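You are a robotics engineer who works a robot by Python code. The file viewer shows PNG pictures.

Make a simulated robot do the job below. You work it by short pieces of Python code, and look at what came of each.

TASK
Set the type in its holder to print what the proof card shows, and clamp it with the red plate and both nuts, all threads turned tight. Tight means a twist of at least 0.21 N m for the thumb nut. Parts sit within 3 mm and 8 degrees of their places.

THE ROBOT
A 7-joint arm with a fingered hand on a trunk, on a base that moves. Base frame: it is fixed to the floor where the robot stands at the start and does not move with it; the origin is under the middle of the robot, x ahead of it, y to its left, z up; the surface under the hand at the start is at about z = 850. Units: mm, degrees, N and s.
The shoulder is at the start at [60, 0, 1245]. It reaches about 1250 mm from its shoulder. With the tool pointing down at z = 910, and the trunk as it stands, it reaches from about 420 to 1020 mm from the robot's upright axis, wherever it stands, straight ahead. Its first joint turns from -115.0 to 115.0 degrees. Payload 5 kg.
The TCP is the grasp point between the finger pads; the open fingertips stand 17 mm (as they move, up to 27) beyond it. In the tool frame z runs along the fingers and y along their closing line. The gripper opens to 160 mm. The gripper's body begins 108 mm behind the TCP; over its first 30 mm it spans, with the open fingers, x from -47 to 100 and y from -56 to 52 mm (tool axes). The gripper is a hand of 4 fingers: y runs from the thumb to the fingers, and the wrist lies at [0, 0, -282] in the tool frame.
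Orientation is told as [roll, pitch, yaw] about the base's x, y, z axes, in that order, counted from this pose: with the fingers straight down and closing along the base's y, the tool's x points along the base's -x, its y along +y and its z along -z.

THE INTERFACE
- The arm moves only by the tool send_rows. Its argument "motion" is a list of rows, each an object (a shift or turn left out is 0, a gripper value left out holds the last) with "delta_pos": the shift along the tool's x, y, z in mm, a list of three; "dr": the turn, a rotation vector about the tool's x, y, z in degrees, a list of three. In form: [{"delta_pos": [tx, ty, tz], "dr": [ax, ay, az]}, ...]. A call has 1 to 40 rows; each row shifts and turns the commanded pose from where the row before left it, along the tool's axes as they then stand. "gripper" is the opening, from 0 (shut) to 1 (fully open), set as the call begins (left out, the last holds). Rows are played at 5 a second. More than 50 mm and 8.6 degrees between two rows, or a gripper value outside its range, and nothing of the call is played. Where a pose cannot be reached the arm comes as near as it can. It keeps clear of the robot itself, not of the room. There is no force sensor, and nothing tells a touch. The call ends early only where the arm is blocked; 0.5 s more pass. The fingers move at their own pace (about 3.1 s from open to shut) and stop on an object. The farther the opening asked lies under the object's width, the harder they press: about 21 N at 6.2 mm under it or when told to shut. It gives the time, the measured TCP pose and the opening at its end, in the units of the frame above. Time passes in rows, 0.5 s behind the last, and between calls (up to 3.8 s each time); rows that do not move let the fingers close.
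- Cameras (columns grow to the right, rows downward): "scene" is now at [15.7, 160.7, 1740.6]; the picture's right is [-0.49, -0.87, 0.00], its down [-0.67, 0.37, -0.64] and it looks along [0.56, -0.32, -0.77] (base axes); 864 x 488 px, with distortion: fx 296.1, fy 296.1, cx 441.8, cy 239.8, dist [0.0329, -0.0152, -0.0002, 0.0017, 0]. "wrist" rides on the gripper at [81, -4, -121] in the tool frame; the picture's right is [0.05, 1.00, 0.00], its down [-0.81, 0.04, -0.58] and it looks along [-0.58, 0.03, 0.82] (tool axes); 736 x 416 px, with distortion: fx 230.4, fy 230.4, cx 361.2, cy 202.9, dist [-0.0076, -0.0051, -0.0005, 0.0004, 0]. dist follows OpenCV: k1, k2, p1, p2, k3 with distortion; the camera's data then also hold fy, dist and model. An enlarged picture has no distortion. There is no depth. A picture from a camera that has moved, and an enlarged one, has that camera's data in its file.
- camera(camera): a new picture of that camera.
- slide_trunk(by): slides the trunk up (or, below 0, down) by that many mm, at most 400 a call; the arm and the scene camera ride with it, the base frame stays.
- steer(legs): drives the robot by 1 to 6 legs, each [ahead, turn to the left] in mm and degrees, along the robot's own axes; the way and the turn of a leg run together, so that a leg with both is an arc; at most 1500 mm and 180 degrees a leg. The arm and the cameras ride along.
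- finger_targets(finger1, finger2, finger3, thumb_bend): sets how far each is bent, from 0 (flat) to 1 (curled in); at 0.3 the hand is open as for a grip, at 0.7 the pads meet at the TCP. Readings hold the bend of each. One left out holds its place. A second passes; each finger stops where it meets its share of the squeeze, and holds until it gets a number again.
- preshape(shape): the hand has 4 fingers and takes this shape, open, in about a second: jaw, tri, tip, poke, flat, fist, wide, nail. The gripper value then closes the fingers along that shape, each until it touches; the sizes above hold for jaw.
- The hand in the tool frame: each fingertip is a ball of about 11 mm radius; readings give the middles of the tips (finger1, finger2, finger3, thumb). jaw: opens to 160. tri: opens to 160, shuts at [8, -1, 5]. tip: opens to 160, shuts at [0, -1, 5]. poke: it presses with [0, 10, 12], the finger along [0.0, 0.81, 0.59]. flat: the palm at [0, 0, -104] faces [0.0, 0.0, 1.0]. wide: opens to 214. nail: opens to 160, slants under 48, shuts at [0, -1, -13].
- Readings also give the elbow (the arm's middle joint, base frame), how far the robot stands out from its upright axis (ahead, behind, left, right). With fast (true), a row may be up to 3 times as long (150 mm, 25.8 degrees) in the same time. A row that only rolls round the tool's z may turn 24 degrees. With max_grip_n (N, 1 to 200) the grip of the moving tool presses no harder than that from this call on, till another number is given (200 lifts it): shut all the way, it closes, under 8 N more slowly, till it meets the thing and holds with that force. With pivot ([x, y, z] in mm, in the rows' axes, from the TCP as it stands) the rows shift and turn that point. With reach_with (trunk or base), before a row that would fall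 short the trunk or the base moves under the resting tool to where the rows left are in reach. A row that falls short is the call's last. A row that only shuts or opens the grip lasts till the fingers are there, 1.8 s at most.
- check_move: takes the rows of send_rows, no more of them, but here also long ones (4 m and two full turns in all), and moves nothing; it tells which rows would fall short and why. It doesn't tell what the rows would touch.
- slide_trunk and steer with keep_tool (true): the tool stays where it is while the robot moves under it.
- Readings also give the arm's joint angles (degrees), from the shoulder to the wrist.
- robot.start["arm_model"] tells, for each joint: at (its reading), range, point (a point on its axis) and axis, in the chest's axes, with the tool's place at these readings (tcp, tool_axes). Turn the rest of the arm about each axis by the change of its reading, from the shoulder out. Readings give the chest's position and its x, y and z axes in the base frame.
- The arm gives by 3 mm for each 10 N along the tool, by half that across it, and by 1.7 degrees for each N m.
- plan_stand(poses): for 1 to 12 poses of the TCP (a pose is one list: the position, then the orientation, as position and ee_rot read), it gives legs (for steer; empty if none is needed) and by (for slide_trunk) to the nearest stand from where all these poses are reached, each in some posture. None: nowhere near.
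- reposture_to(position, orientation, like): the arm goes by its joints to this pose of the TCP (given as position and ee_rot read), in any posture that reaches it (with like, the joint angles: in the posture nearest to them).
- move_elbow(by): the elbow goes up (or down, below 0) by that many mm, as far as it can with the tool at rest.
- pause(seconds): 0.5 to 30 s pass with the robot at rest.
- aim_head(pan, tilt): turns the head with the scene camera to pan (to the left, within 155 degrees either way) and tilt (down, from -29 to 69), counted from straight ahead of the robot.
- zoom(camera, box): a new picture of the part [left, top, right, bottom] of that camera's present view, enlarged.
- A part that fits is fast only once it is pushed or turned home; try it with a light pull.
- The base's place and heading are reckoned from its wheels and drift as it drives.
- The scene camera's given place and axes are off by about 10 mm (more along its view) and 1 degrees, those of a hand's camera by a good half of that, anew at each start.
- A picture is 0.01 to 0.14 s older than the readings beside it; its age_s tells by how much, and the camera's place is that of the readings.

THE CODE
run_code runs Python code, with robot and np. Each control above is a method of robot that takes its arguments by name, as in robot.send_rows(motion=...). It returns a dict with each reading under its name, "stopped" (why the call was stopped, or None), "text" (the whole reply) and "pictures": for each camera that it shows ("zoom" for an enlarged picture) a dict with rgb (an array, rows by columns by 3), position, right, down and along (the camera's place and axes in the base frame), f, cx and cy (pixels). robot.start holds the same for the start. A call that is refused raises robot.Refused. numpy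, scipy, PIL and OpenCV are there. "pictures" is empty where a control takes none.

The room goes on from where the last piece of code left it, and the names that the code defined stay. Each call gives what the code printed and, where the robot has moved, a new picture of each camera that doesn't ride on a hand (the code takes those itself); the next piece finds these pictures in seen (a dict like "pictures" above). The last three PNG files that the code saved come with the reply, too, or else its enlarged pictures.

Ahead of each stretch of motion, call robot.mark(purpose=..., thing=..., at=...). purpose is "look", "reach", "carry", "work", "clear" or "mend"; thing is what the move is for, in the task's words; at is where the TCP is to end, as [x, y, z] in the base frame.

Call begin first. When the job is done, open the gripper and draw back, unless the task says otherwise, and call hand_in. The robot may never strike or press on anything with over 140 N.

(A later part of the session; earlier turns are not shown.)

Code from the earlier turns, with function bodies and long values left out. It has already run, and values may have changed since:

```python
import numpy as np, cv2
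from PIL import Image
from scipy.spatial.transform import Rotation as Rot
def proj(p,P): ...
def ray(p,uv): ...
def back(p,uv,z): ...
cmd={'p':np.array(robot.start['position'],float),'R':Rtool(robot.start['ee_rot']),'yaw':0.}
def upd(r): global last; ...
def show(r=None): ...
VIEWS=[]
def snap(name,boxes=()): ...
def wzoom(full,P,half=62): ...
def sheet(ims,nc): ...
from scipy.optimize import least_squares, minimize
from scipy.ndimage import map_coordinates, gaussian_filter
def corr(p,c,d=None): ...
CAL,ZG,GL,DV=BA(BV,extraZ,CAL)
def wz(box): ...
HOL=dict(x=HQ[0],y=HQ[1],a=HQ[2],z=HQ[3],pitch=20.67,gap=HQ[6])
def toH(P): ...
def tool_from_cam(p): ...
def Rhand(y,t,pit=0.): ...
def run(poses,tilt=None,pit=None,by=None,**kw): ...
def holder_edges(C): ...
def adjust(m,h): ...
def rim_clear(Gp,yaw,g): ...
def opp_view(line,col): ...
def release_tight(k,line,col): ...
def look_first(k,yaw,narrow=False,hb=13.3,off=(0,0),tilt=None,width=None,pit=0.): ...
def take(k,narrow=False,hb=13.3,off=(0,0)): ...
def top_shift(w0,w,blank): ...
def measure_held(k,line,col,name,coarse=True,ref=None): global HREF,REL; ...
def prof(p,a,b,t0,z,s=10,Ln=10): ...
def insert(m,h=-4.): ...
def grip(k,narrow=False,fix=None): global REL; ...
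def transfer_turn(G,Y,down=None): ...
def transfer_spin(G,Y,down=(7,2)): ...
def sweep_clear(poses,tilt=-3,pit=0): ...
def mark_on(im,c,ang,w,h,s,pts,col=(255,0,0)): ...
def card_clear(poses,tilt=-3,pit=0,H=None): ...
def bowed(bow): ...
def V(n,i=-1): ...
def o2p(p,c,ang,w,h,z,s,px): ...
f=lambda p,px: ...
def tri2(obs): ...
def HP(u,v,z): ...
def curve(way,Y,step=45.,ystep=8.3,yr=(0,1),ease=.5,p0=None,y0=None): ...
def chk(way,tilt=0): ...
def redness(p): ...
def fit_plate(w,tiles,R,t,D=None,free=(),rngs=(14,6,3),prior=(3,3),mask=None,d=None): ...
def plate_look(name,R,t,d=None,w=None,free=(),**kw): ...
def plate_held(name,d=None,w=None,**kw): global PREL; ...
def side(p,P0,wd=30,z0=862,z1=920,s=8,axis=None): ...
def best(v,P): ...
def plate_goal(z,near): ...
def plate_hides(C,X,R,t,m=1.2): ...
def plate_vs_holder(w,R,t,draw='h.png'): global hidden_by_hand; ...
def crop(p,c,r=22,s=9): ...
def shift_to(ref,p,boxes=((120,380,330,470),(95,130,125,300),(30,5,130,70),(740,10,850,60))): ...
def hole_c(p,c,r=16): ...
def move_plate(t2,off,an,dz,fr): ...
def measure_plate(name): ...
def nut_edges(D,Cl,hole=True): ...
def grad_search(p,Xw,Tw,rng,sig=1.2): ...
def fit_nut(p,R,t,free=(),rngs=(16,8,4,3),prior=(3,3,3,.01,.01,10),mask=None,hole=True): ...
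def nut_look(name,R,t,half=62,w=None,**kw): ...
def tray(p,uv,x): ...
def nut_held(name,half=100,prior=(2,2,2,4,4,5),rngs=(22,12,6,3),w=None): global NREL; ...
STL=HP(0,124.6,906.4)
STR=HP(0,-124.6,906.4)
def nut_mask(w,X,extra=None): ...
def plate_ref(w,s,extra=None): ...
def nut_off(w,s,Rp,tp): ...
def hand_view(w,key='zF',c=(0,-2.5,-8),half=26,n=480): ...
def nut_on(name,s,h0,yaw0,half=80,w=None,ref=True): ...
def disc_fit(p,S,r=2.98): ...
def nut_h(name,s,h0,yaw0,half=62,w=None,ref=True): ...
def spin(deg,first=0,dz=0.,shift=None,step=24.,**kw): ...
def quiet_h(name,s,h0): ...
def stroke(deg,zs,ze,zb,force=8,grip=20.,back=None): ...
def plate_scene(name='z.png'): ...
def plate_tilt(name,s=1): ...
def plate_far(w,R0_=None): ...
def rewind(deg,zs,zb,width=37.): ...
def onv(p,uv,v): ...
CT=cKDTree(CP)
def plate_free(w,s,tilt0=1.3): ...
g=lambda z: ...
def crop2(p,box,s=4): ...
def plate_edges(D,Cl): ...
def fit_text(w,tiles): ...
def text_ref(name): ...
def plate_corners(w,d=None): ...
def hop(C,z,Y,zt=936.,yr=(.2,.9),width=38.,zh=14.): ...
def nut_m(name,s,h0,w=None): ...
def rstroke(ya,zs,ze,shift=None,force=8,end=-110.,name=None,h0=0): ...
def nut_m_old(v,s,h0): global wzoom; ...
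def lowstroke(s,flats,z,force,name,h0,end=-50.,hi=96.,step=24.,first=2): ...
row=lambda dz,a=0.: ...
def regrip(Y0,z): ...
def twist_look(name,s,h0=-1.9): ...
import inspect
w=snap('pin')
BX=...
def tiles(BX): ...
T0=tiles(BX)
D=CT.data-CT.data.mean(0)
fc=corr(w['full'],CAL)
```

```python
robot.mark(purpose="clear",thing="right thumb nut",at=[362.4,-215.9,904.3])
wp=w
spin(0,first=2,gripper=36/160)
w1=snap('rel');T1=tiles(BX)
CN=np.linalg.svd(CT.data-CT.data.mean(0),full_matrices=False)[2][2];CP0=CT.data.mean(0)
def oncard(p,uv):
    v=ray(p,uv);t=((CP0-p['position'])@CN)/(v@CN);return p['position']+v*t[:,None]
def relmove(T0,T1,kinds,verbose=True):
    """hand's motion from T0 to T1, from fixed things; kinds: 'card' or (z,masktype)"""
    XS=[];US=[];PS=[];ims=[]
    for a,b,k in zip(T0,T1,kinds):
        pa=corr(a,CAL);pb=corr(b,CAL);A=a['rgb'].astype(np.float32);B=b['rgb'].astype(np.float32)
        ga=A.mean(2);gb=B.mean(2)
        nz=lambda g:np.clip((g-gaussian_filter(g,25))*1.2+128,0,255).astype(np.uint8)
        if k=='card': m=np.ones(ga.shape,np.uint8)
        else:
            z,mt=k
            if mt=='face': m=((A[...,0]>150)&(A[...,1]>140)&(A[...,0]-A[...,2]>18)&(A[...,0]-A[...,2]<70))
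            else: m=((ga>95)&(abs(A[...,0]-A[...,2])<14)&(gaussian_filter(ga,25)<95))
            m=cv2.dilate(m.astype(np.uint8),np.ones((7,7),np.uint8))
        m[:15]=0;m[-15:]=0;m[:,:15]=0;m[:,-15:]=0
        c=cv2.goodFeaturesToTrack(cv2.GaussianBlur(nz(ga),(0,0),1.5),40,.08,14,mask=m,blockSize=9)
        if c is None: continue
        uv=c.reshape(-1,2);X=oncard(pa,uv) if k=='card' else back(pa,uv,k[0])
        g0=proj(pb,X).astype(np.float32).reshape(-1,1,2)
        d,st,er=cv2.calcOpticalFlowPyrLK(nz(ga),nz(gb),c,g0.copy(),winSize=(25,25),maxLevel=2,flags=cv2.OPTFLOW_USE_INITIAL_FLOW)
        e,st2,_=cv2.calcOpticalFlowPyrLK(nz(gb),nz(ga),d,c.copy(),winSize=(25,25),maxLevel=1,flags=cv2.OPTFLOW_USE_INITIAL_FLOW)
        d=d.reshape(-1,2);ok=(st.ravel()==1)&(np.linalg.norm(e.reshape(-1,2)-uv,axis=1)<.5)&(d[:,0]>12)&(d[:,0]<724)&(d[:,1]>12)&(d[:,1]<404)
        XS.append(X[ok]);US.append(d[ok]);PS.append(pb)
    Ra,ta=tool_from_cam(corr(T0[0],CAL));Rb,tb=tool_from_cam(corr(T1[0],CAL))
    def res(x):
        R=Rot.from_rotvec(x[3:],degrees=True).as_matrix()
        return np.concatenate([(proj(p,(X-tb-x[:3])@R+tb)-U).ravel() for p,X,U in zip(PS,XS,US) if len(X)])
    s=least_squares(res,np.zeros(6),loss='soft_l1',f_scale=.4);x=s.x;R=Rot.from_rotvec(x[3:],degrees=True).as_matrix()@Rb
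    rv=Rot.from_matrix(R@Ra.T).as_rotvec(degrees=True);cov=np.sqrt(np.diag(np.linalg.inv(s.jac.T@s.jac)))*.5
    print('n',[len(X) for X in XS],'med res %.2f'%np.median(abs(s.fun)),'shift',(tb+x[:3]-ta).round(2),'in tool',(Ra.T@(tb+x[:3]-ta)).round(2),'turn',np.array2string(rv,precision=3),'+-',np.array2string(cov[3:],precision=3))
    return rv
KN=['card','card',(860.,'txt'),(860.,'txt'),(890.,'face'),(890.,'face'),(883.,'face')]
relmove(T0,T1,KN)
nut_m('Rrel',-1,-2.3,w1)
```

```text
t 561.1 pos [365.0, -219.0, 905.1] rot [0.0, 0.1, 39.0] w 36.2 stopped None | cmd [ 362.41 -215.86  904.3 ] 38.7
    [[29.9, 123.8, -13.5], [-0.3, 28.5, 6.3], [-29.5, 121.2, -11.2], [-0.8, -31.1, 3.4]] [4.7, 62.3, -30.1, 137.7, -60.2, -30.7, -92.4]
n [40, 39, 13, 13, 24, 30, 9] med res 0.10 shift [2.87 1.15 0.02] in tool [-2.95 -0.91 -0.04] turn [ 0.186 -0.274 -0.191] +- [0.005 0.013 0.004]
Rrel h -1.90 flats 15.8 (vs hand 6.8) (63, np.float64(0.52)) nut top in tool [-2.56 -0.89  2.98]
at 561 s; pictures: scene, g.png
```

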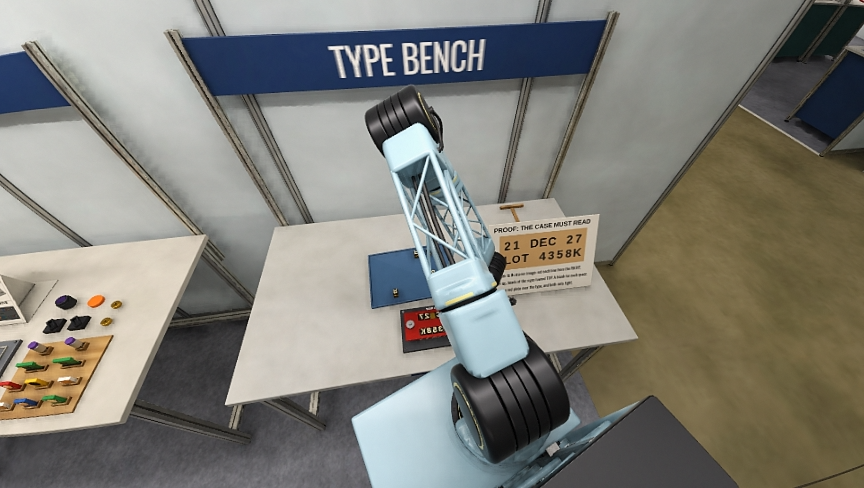

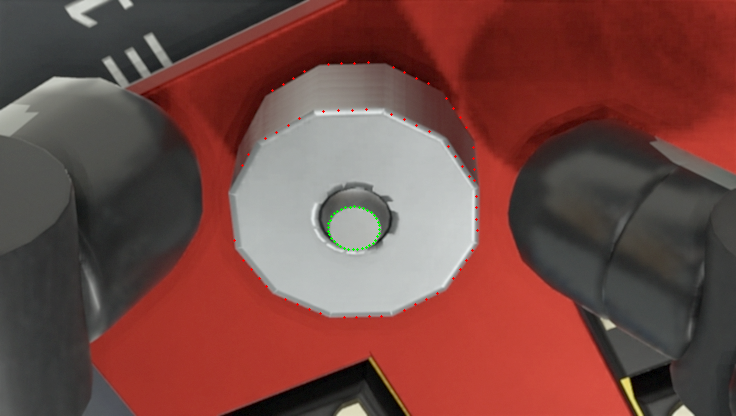

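```python
fc=corr(w1['full'],CAL);zz=wzoom(fc,STR-[0,0,5],95);p=corr(zz,CAL);Rt,pt=tool_from_cam(p)
im=(255*(zz['rgb']/255.)**.6).astype(np.uint8);im=cv2.resize(im,None,fx=2,fy=2,interpolation=cv2.INTER_CUBIC)
def ball_outline(p,C,r):
    d=C-p['position'];L=np.linalg.norm(d);d/=L;e1=np.cross(d,[0,0,1.]);e1/=np.linalg.norm(e1);e2=np.cross(d,e1);a=np.radians(np.arange(0,360,6))
    return C-d*r*r/L+(np.outer(np.cos(a),e1)+np.outer(np.sin(a),e2))*r*np.sqrt(1-r*r/L/L)
for tp in([0,28.5,6.3],[0,-31.1,3.6]):
    for u in proj(p,ball_outline(p,pt+Rt@tp,11.)): cv2.circle(im,(int(round(u[0]*2+.5)),int(round(u[1]*2+.5))),2,(0,255,0),-1)
Image.fromarray(im).save('a.png');print(STR,STL,pt)
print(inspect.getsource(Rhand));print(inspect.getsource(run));
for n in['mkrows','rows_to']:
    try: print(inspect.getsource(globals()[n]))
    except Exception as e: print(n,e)
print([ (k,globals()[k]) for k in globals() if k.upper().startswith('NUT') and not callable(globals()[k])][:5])
```

```text
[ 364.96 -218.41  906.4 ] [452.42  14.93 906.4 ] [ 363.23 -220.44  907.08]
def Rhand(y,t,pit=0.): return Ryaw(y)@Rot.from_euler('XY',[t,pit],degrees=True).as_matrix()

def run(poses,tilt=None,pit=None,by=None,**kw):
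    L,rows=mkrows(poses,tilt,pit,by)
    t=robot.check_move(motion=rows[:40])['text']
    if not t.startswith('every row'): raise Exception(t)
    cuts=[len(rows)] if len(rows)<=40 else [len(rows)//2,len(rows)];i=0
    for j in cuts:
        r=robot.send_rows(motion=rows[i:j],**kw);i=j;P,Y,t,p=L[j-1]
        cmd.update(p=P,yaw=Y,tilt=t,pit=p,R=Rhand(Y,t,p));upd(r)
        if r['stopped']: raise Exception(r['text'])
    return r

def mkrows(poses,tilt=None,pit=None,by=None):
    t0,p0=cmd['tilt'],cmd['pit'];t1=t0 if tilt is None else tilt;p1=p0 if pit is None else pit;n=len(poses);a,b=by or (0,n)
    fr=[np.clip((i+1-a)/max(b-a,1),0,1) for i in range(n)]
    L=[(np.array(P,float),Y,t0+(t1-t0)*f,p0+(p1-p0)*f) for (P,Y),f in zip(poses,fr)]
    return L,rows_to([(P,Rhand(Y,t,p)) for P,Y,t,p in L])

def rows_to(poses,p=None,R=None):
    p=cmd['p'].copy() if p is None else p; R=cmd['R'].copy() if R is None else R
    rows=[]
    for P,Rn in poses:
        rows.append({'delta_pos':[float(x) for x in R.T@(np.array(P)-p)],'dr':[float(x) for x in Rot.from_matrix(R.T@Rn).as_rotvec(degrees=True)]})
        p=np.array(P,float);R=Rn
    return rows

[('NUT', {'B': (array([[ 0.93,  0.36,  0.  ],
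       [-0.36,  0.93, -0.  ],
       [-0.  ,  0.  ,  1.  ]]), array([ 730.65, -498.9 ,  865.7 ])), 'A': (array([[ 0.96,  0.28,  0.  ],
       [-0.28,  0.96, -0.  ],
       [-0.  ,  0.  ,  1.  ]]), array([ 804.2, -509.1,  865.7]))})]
at 561 s; pictures: a.png
```

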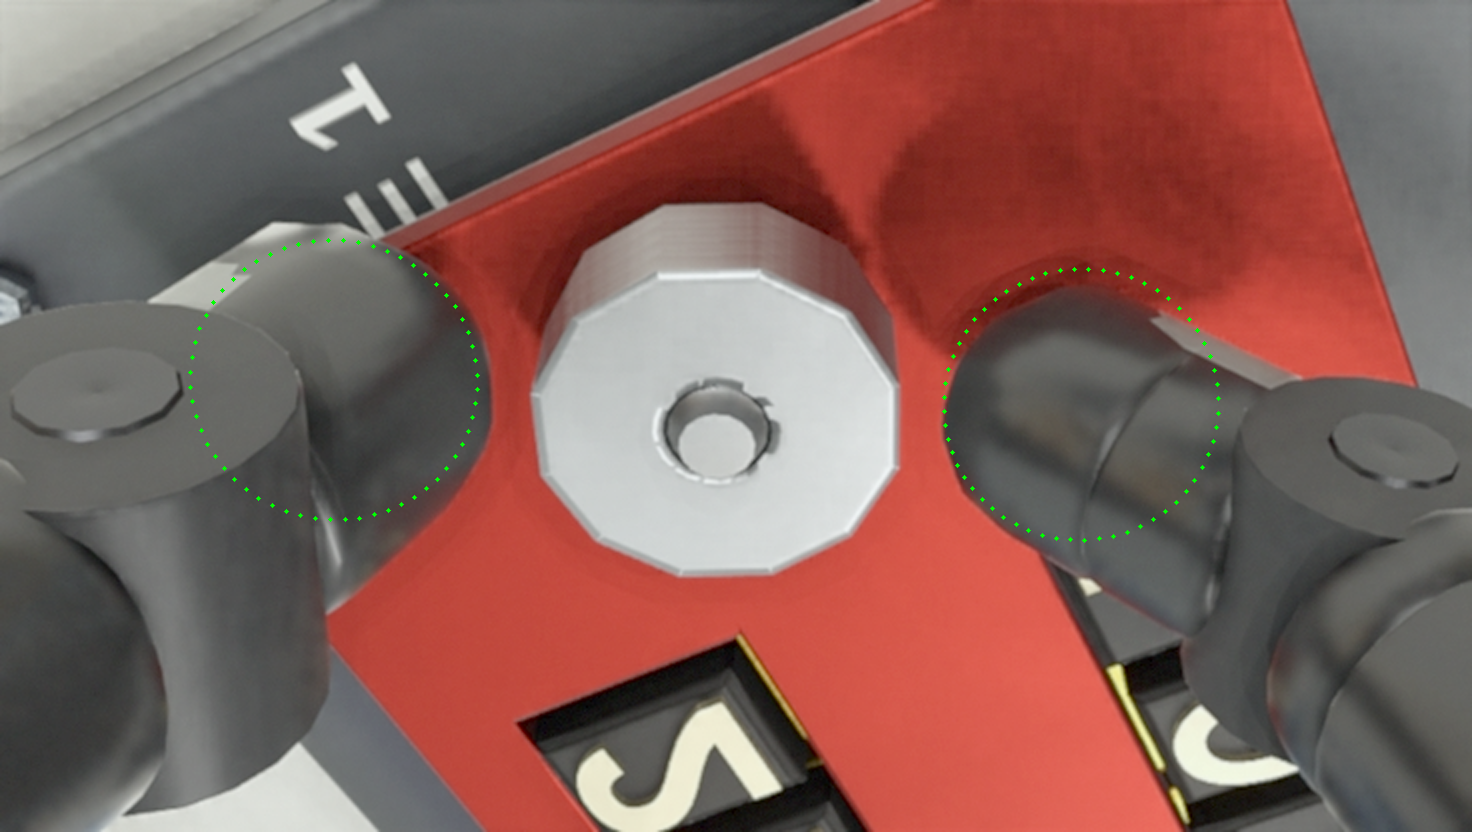

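```python
robot.mark(purpose="reach",thing="right thumb nut",at=[363.9,-214.8,903.4])
c0=cmd['p'].copy();c1=np.array([363.9,-214.8,903.4])
ps=[(np.r_[c0[:2],907.5],38.7)]+[(np.r_[c0[:2]+(c1-c0)[:2]*f,z],38.7+(75.3-38.7)*f) for f,z in((.2,908.),(.4,908.),(.6,908.),(.8,907.5),(1,906.))]+[(c1,75.3)]
run(ps);show()
nut_m('Ropen',-1,-2.3);wo=VIEWS[-1]
Image.fromarray(wo['full']['rgb']).resize((1472,832),Image.LANCZOS).save('a.png')
```

```text
t 563.0 pos [366.8, -218.2, 905.7] rot [0.0, 0.1, 75.4] w 35.9 stopped None | cmd [ 363.9 -214.8  903.4] 75.3
Ropen h -2.45 flats 14.2 (vs hand -1.0) (63, np.float64(0.68)) nut top in tool [-0.13  0.5   2.53]
at 563 s; pictures: scene, g.png, a.png
```

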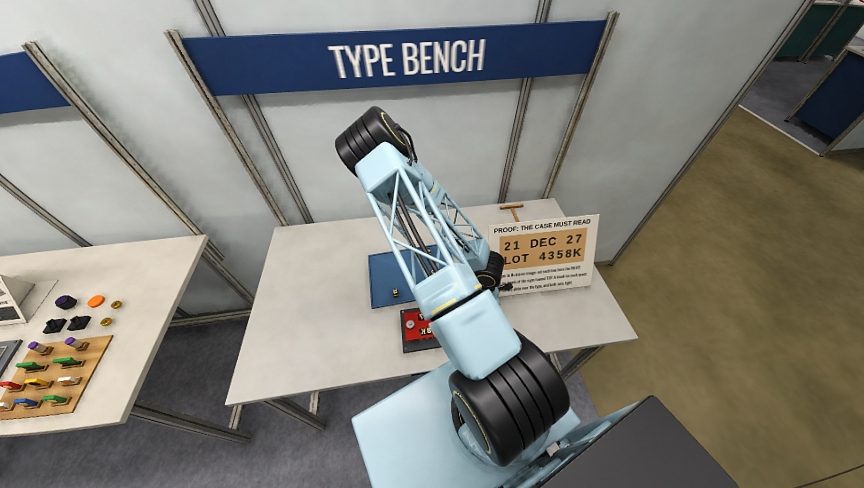

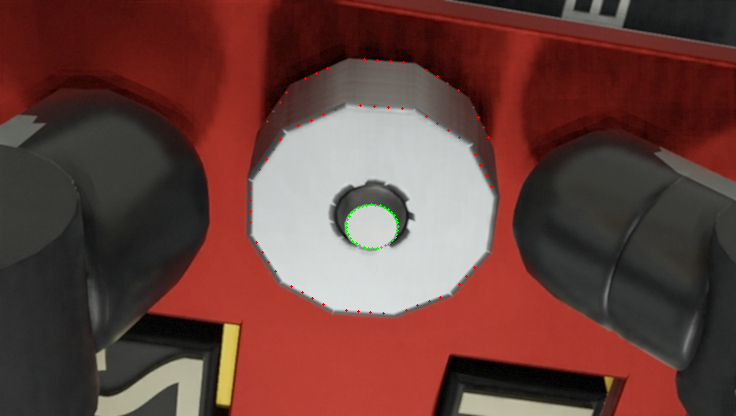

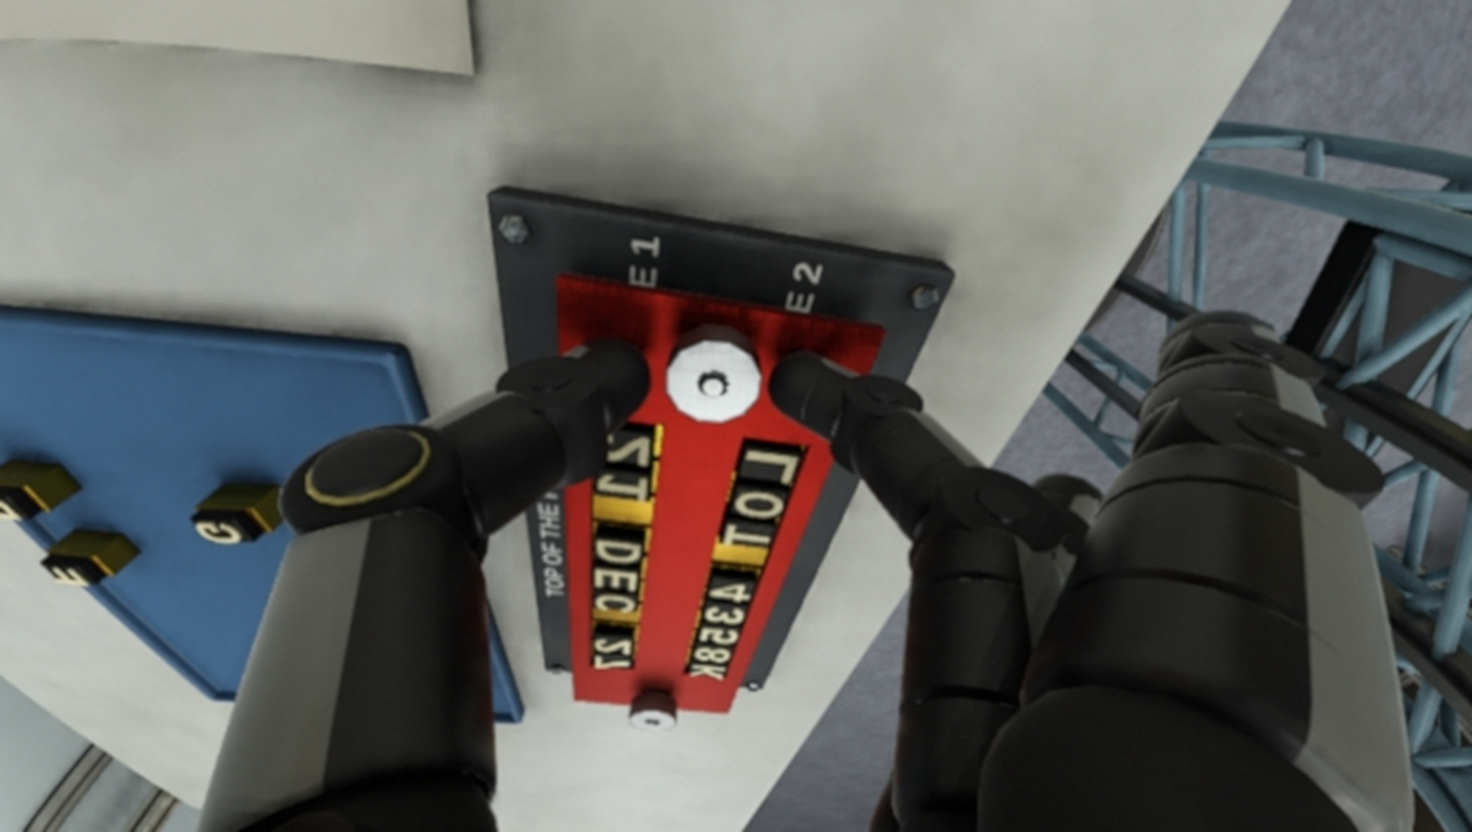

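```python
def tiles3(TS):
    f_=corr(robot.camera(camera='wrist')['pictures']['wrist'],CAL);return [wzoom(f_,P,h) for P,h,k in TS]
def mkTS(w,spec):
    fc=corr(w['full'],CAL);return [(back(fc,[uv],k[0])[0],h,k) for uv,h,k in spec]
def relmove2(T0,T1,TS):
    XS=[];US=[];PS=[]
    nz=lambda g:np.clip((g-gaussian_filter(g,25))*1.2+128,0,255).astype(np.uint8)
    for a,b,(P,h,(z,mt)) in zip(T0,T1,TS):
        pa=corr(a,CAL);pb=corr(b,CAL);q=np.float32([[100,80],[640,80],[640,340],[100,340]]);H=cv2.getPerspectiveTransform(q,proj(pb,back(pa,q,z)).astype(np.float32))
        A=cv2.warpPerspective(a['rgb'],H,(736,416),flags=cv2.INTER_CUBIC,borderMode=cv2.BORDER_REPLICATE).astype(np.float32);val=cv2.erode(cv2.warpPerspective(np.ones((416,736),np.uint8),H,(736,416)),np.ones((31,31),np.uint8))
        ga=A.mean(2);gb=b['rgb'].astype(np.float32).mean(2)
        if mt=='face': m=((A[...,0]>150)&(A[...,1]>140)&(A[...,0]-A[...,2]>14)&(A[...,0]-A[...,2]<70))
        else: m=((ga>95)&(abs(A[...,0]-A[...,2])<16)&(gaussian_filter(ga,25)<95))
        m=cv2.dilate(m.astype(np.uint8),np.ones((7,7),np.uint8))*val;m[:15]=0;m[-15:]=0;m[:,:15]=0;m[:,-15:]=0
        c=cv2.goodFeaturesToTrack(cv2.GaussianBlur(nz(ga),(0,0),1.5),40,.08,12,mask=m,blockSize=9)
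        if c is None: XS.append(np.zeros((0,3)));US.append(np.zeros((0,2)));PS.append(pb);continue
        uv=c.reshape(-1,2);X=back(pb,uv,z)
        d,st,er=cv2.calcOpticalFlowPyrLK(nz(ga),nz(gb),c,None,winSize=(23,23),maxLevel=2)
        e,_,_=cv2.calcOpticalFlowPyrLK(nz(gb),nz(ga),d,c.copy(),winSize=(23,23),maxLevel=1,flags=cv2.OPTFLOW_USE_INITIAL_FLOW)
        d=d.reshape(-1,2);ok=(st.ravel()==1)&(np.linalg.norm(e.reshape(-1,2)-uv,axis=1)<.5)&(d[:,0]>12)&(d[:,0]<724)&(d[:,1]>12)&(d[:,1]<404)
        XS.append(X[ok]);US.append(d[ok]);PS.append(pb)
    Ra,ta=tool_from_cam(corr(T0[0],CAL));Rb,tb=tool_from_cam(corr(T1[0],CAL))
    def res(x):
        R=Rot.from_rotvec(x[3:],degrees=True).as_matrix()
        return np.concatenate([(proj(p,(X-tb-x[:3])@R+tb)-U).ravel() for p,X,U in zip(PS,XS,US) if len(X)])
    s=least_squares(res,np.zeros(6),loss='soft_l1',f_scale=.3);x=s.x;R=Rot.from_rotvec(x[3:],degrees=True).as_matrix()@Rb
    rv=Rot.from_matrix(R@Ra.T).as_rotvec(degrees=True);cov=np.sqrt(np.diag(np.linalg.inv(s.jac.T@s.jac)))*.5;dt=Ra.T@(tb+x[:3]-ta)
    print('n',[len(X) for X in XS],'med res %.2f'%np.median(abs(s.fun)),'shift in tool',dt.round(2),'turn',np.array2string(rv,precision=3),'+-%.3f'%cov[5])
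    return rv,dt
TS=mkTS(wo,[((295,126),58,(860.,'txt')),((430,146),58,(860.,'txt')),((315,238),55,(890.,'face')),((385,250),55,(890.,'face')),((335,305),66,(890.,'face')),((70,262),70,(883.,'face'))])
TA=tiles3(TS)
robot.mark(purpose="work",thing="right thumb nut",at=[362.6,-215.0,902.8])
sh=cmd['R']@np.array([.5,1.2,.6])
spin(7.5,first=5,step=2.5,shift=sh,gripper=0.,max_grip_n=200)
rA=last
TB=tiles3(TS);rv,dt=relmove2(TA,TB,TS);print('wind-up %.3f'%(rv[2]+7.5))
twist_look('Rt3',-1,-2.3);print(list(last['pictures']),[(k,v.get('age_s')) for k,v in last['pictures'].items()])
```

```text
t 565.3 pos [365.4, -217.1, 905.1] rot [-0.4, 0.3, 68.6] w 24.5 stopped None | cmd [ 362.61 -214.98  902.8 ] 67.8
    [[30.0, 98.4, 4.0], [-0.1, 21.7, 6.1], [-29.6, 100.3, 3.2], [-1.0, -23.3, 2.9]] [-2.1, 66.3, -36.2, 137.9, -62.1, -37.5, -116.4]
n [20, 13, 14, 15, 40, 16] med res 0.25 shift in tool [0.56 1.5  0.75] turn [-0.061 -0.276 -6.672] +-0.008
wind-up 0.828
Rt3 h -2.35 flats 11.1 (vs hand 2.5) (45, np.float64(0.24)) nut top in tool [-0.36 -0.67  1.26]
    wind-up: reading 0.80 camera 0.81
[] []
at 565 s; pictures: scene, g.png
```

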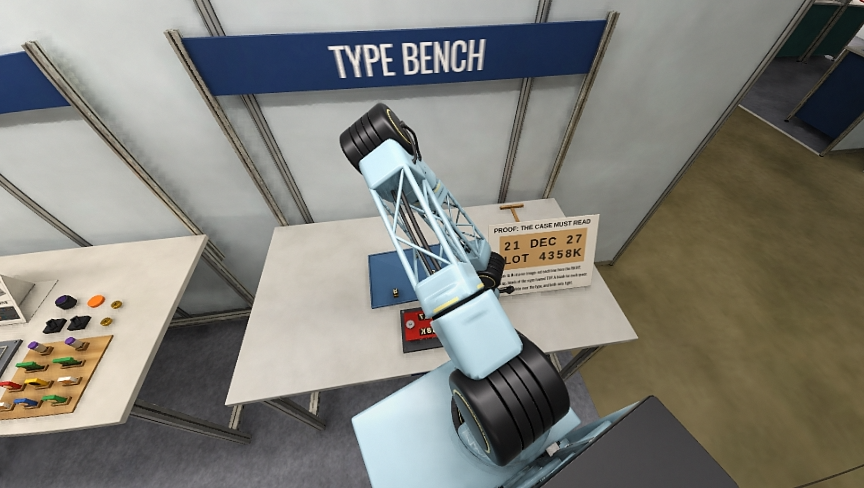

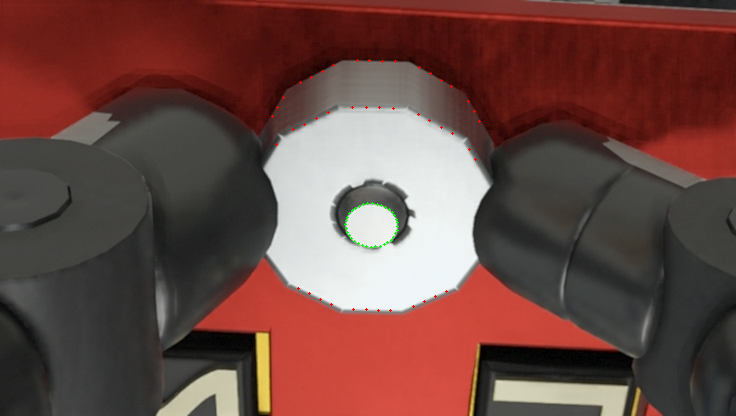

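```python
spin(5.,step=2.5)
TC=tiles3(TS);rv,dt=relmove2(TA,TC,TS);print('wind-up %.3f'%(rv[2]+12.5))
twist_look('Rt4',-1,-2.3)
```

```text
t 566.1 pos [365.4, -217.1, 905.1] rot [-0.3, 0.2, 63.4] w 24.5 stopped None | cmd [ 362.61 -214.98  902.8 ] 62.8
    [[30.5, 95.5, 4.5], [-0.1, 21.7, 6.1], [-29.6, 100.3, 3.2], [-1.0, -23.3, 2.9]] [-1.0, 65.5, -35.1, 137.8, -61.9, -36.1, -112.1]
n [19, 13, 14, 13, 40, 12] med res 0.47 shift in tool [0.42 1.84 0.77] turn [  0.017  -0.105 -11.642] +-0.010
wind-up 0.858
Rt4 h -2.40 flats 7.1 (vs hand 3.7) (44, np.float64(0.25)) nut top in tool [-0.43 -0.78  1.34]
    wind-up: reading 0.60 camera 0.61
at 566 s; pictures: scene, g.png
```

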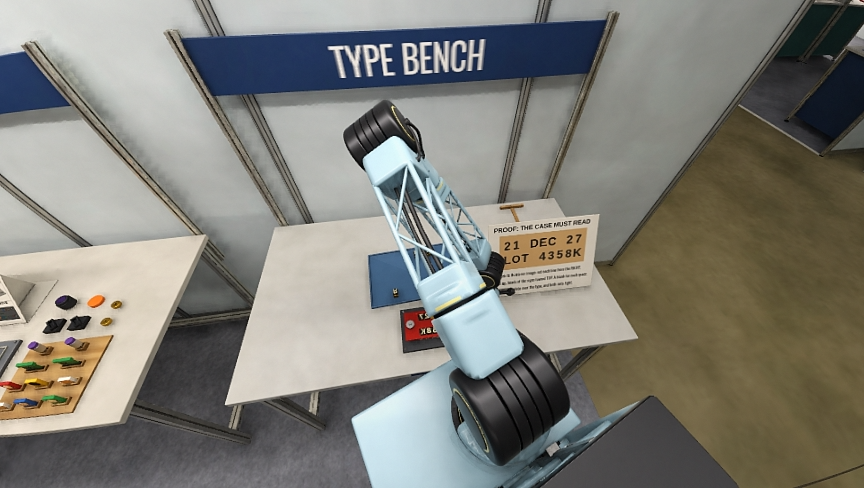

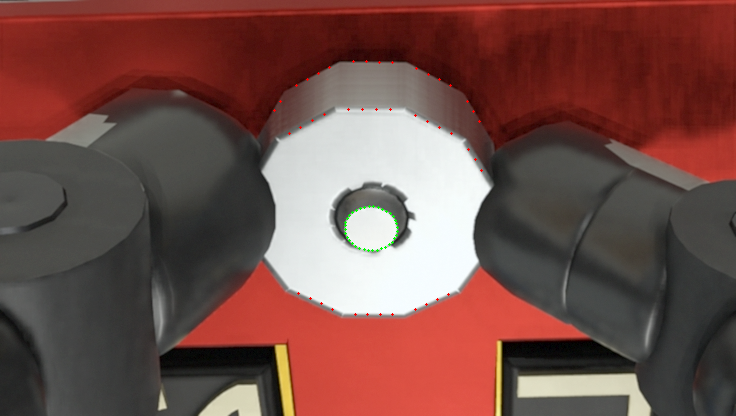

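```python
spin(9.,step=3.)
TD=tiles3(TS);rv,dt=relmove2(TC,TD,TS);print('wind-up change %.3f'%(rv[2]+9))
twist_look('Rt5',-1,-2.3)
```

```text
t 566.9 pos [365.3, -217.1, 905.1] rot [-0.3, 0.3, 54.6] w 24.5 stopped None | cmd [ 362.61 -214.98  902.8 ] 53.8
    [[30.5, 95.5, 4.5], [0.3, 20.8, 5.4], [-29.6, 100.3, 3.2], [-0.7, -23.9, 3.4]] [0.7, 64.4, -33.3, 137.9, -60.8, -34.2, -105.1]
n [19, 19, 14, 10, 39, 9] med res 0.41 shift in tool [-0.32  0.62  0.19] turn [-0.168 -0.1   -9.168] +-0.008
wind-up change -0.168
Rt5 h -2.45 flats 28.9 (vs hand 4.3) (42, np.float64(0.3)) nut top in tool [-0.61 -0.87  1.62]
    wind-up: reading 0.80 camera 0.74
at 567 s; pictures: scene, g.png
```

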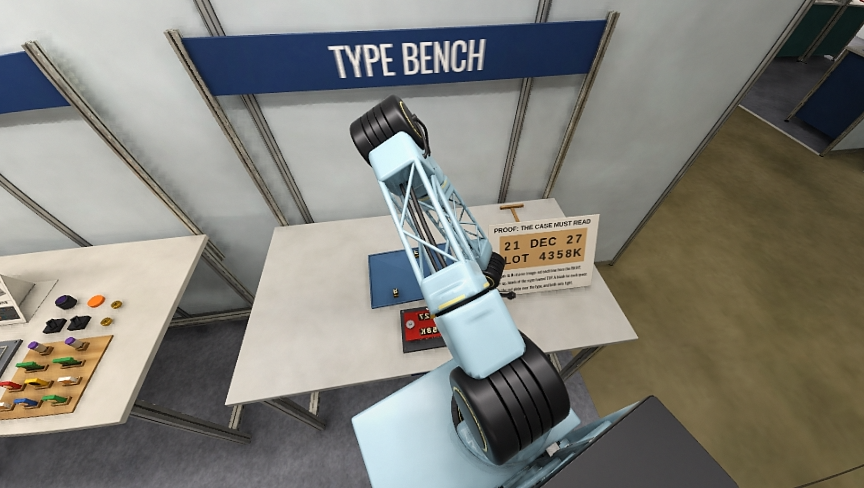

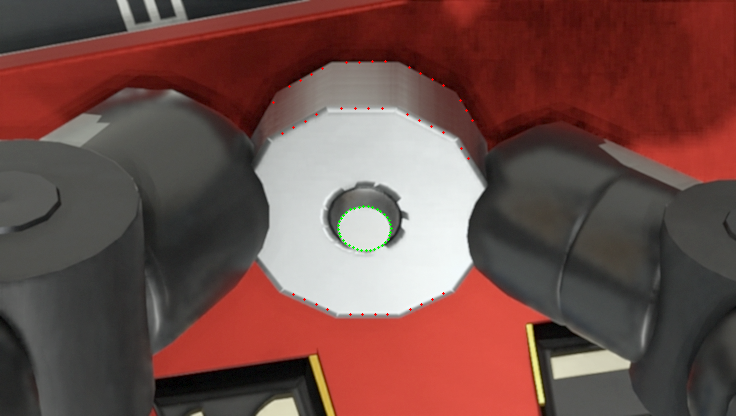

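```python
spin(20.,step=5.)
twist_look('Rt6',-1,-2.5)
```

```text
t 568.2 pos [369.6, -214.5, 904.9] rot [-0.2, -0.1, 34.2] w 24.4 stopped None | cmd [ 362.61 -214.98  902.8 ] 33.8
    [[30.5, 95.5, 4.5], [0.3, 20.8, 5.4], [-29.6, 100.3, 3.2], [-0.5, -23.6, 2.8]] [5.8, 61.6, -28.4, 137.5, -58.9, -29.2, -89.0]
Rt6 h -1.90 flats 27.1 (vs hand -7.1) (48, np.float64(0.32)) nut top in tool [ 3.94 -0.91  0.71]
    wind-up: reading 0.40 camera 0.37
at 568 s; pictures: scene, g.png
```

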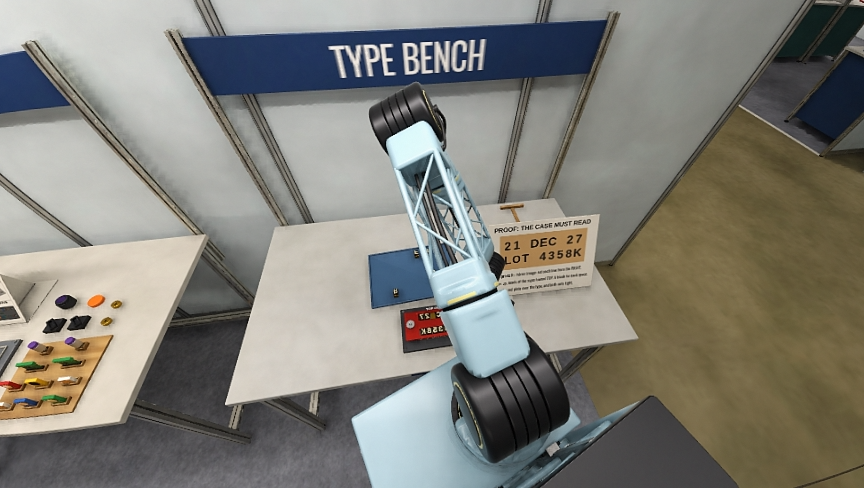

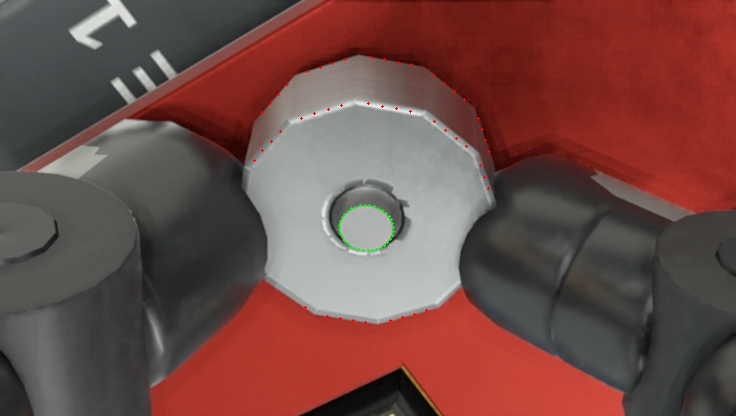

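```python
w=VIEWS[-1]
TS2=[t for t in TS[:3]]+[(HP(28,20,890),55,(890.,'face')),(HP(28,-25,890),55,(890.,'face'))]
TE=tiles3(TS2)
robot.mark(purpose="clear",thing="right thumb nut",at=[362.6,-215.0,902.8])
spin(0,first=2,gripper=38/160)
TF=tiles3(TS2);rv,dt=relmove2(TE,TF,TS2)
twist_look('Rfree',-1,-2.4)
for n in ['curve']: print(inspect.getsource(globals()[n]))
```

```text
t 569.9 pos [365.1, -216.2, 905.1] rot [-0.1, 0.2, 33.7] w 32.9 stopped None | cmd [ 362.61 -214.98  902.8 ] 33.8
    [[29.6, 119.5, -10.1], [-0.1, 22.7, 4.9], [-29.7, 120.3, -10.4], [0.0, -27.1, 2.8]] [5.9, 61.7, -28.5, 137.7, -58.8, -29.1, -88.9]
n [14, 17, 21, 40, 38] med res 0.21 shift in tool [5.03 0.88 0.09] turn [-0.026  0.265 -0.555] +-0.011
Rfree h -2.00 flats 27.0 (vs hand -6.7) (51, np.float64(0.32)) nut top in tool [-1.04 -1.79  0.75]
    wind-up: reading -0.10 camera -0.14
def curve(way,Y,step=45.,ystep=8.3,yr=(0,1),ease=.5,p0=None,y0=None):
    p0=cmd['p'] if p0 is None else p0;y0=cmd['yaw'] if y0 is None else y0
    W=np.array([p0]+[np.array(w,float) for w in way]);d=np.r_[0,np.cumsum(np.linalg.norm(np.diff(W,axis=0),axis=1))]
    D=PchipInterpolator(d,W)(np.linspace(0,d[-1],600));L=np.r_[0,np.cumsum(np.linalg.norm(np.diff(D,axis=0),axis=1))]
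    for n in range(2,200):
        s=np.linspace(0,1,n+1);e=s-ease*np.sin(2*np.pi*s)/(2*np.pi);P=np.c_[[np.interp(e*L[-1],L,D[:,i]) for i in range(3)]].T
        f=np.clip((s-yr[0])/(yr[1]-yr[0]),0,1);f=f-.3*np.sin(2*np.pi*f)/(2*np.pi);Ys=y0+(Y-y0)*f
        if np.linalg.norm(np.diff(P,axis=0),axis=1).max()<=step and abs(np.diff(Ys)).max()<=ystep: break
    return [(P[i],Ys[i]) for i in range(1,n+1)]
at 570 s; pictures: scene, g.png
```

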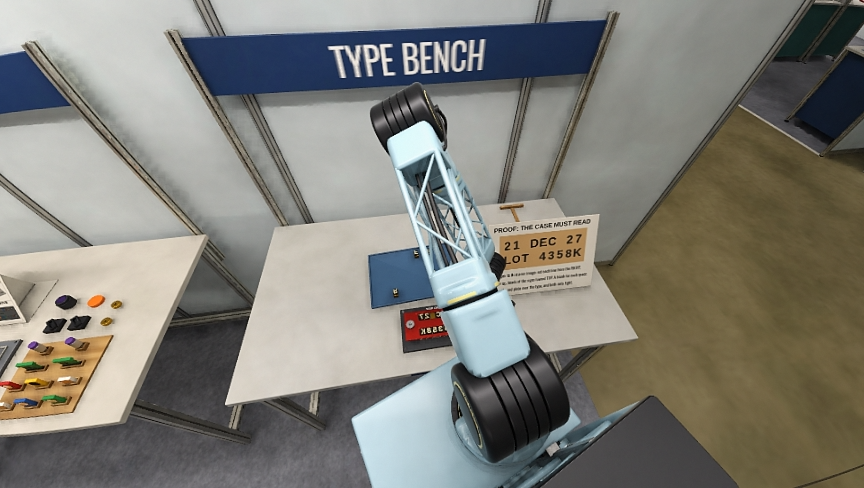

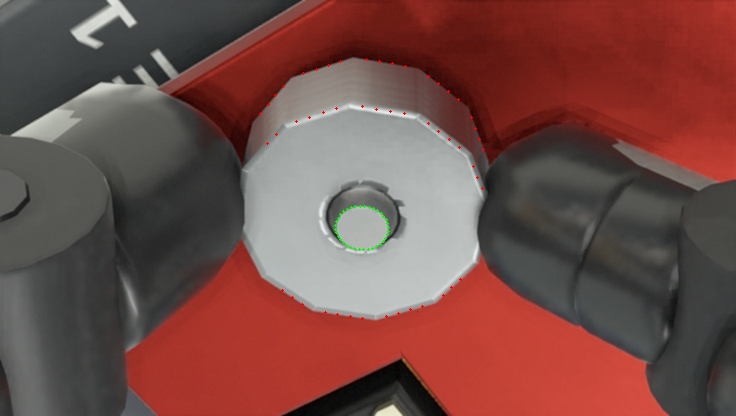

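```python
robot.mark(purpose="reach",thing="left thumb nut",at=[450.3,18.2,904.5])
G=hop(np.array([450.3,18.2,0]),904.5,77.9,zh=12.)
twist_look('Lopen',1,-2.1);wo=VIEWS[-1]
Image.fromarray(wo['full']['rgb']).resize((1472,832),Image.LANCZOS).save('a.png')
```

```text
10 (84.3, [0, -50, -60], array([ 390., -257.,  963.]), 34)
t 573.0 pos [452.2, 17.5, 916.2] rot [-0.1, 0.2, 77.8] w 37.0 stopped None | cmd [450.3  18.2 916.5] 77.9
Lopen h -2.20 flats 18.9 (vs hand 1.2) (67, np.float64(0.71)) nut top in tool [ 0.47 -0.85 13.07]
    wind-up: reading -0.10 camera -0.12
at 573 s; pictures: scene, g.png, a.png
```

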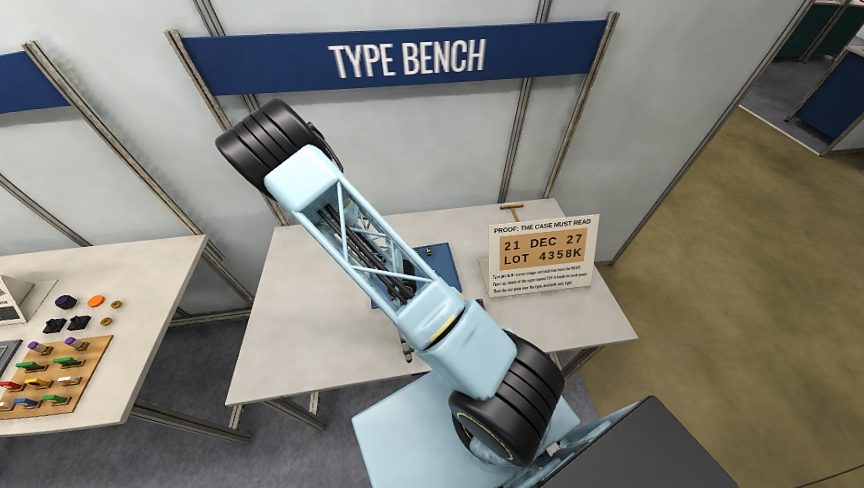

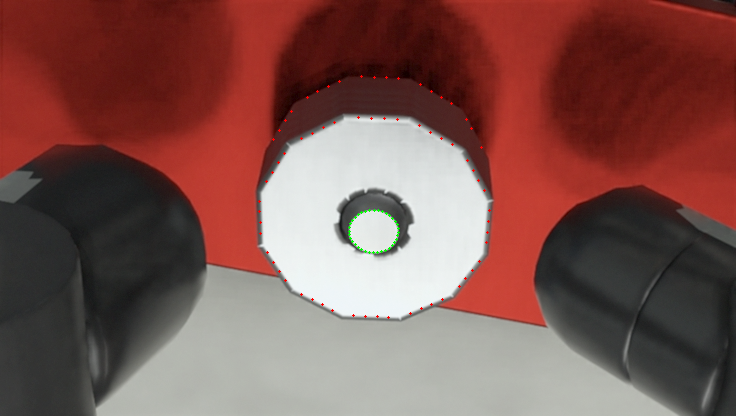

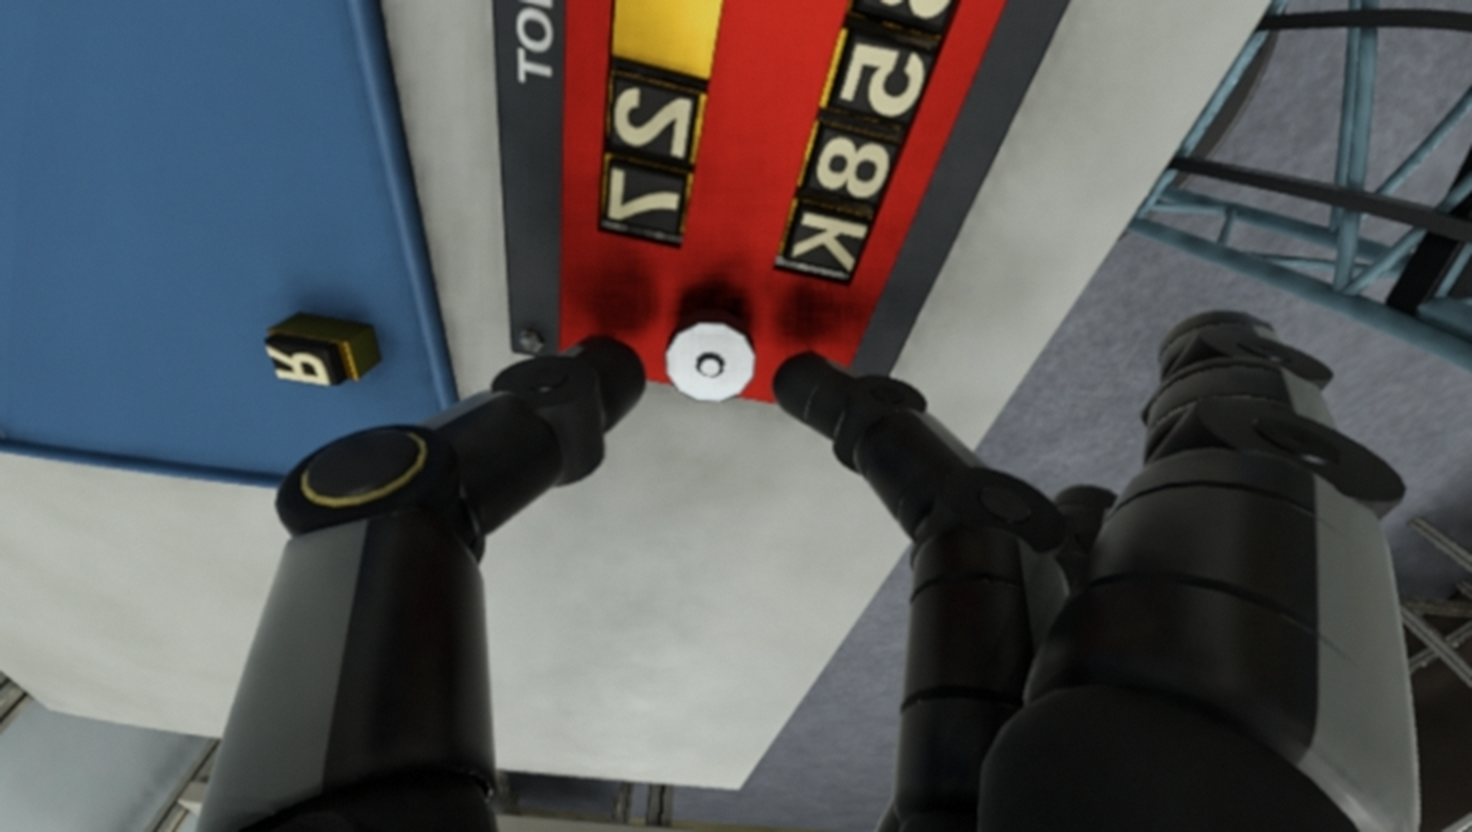

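```python
p0=cmd['p'].copy();c1=p0+cmd['R']@np.array([.9,-.1,11.6])
robot.mark(purpose="reach",thing="left thumb nut",at=c1.round(1).tolist())
run([(p0+(c1-p0)*f,77.9+f) for f in(.5,.85,1.)]);show()
twist_look('Lopen2',1,-2.2);wo=VIEWS[-1]
```

```text
t 573.9 pos [452.8, 15.5, 906.1] rot [0.0, 0.2, 79.0] w 37.1 stopped None | cmd [450.21  17.3  904.9 ] 78.9
Lopen2 h -2.15 flats 19.3 (vs hand 0.3) (68, np.float64(0.74)) nut top in tool [-1.56 -0.51  2.16]
    wind-up: reading 0.10 camera 0.11
at 574 s; pictures: scene, g.png
```

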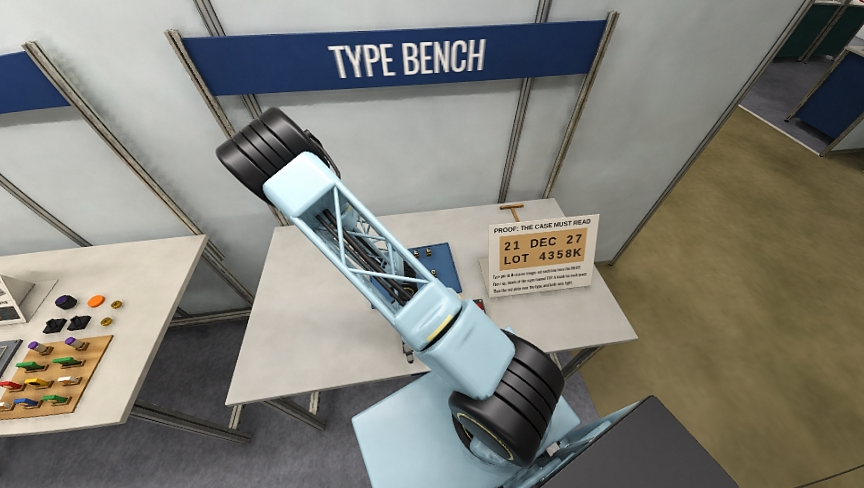

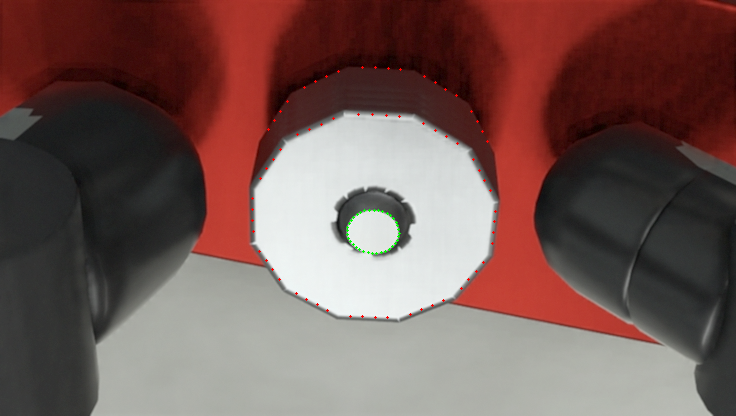

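```python
TS=[(HP(28,82,890),55,(890.,'face')),(HP(-28,82,890),55,(890.,'face')),(HP(-28,52,890),60,(890.,'face')),(HP(28,62,890),60,(890.,'face'))]+mkTS(wo,[((150,178),55,(883.,'face'))])
TA=tiles3(TS);YA=cmd['yaw']
sh=cmd['R']@np.array([-.85,.2,.45])
robot.mark(purpose="work",thing="left thumb nut",at=(cmd['p']+sh).round(1).tolist())
spin(20.,first=5,step=5.,shift=sh,gripper=0.,max_grip_n=200)
TB=tiles3(TS);rv,dt=relmove2(TA,TB,TS);print('wind-up %.3f'%(rv[2]+20))
twist_look('Lt1',1,-2.2)
```

```text
t 576.5 pos [452.8, 17.6, 906.4] rot [-0.2, 0.3, 59.1] w 23.9 stopped None | cmd [450.18  18.17 904.45] 58.9
    [[29.8, 94.5, 5.4], [0.4, 20.7, 5.8], [-29.8, 93.5, 5.3], [0.4, -23.7, 3.6]] [-20.5, 57.1, -17.6, 135.6, -52.3, -18.2, -87.6]
n [9, 12, 3, 9, 0] med res 0.12 shift in tool [-0.96  1.12  0.28] turn [ -0.197  -0.026 -19.829] +-0.021
wind-up 0.171
Lt1 h -2.10 flats 18.9 (vs hand -10.2) (40, np.float64(0.52)) nut top in tool [-0.52 -1.12  0.89]
    wind-up: reading 0.20 camera 0.20
at 576 s; pictures: scene, g.png
```

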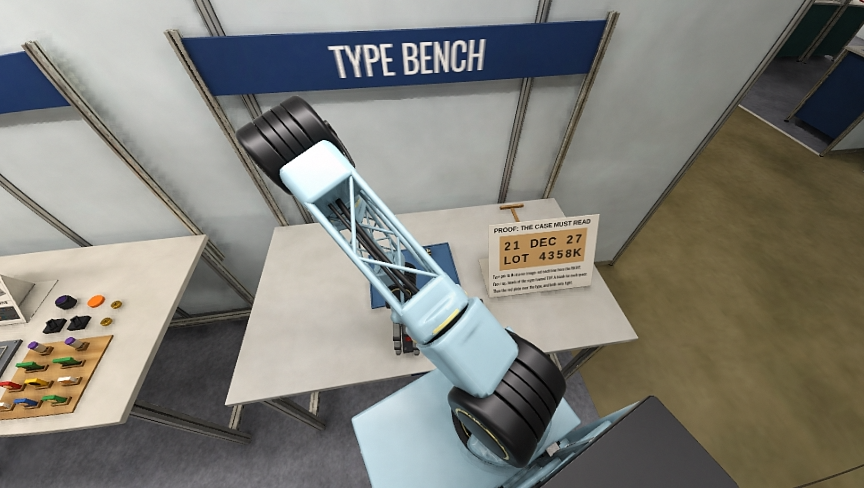

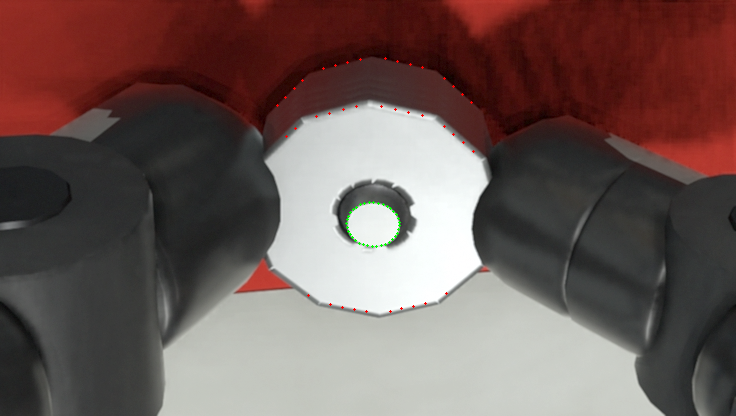

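```python
spin(16.,step=2.7)
TC=tiles3(TS);rv,dt=relmove2(TB,TC,TS);print('wind-up change %.3f'%(rv[2]+16))
twist_look('Lt2',1,-2.2)
```

```text
t 578.1 pos [452.9, 17.7, 906.4] rot [-0.3, 0.1, 43.3] w 23.7 stopped None | cmd [450.18  18.17 904.45] 42.9
    [[29.8, 94.5, 5.4], [0.4, 20.7, 5.8], [-29.8, 93.5, 5.3], [0.4, -23.7, 3.6]] [-17.2, 56.3, -14.5, 135.7, -46.7, -16.1, -78.7]
n [9, 12, 4, 10, 1] med res 0.22 shift in tool [-0.22  0.46 -0.34] turn [  0.408  -0.395 -15.73 ] +-0.024
wind-up change 0.270
Lt2 h -2.20 flats 15.6 (vs hand 2.3) (45, np.float64(0.56)) nut top in tool [-0.28 -1.1   0.55]
    wind-up: reading 0.40 camera 0.31
at 578 s; pictures: scene, g.png
```

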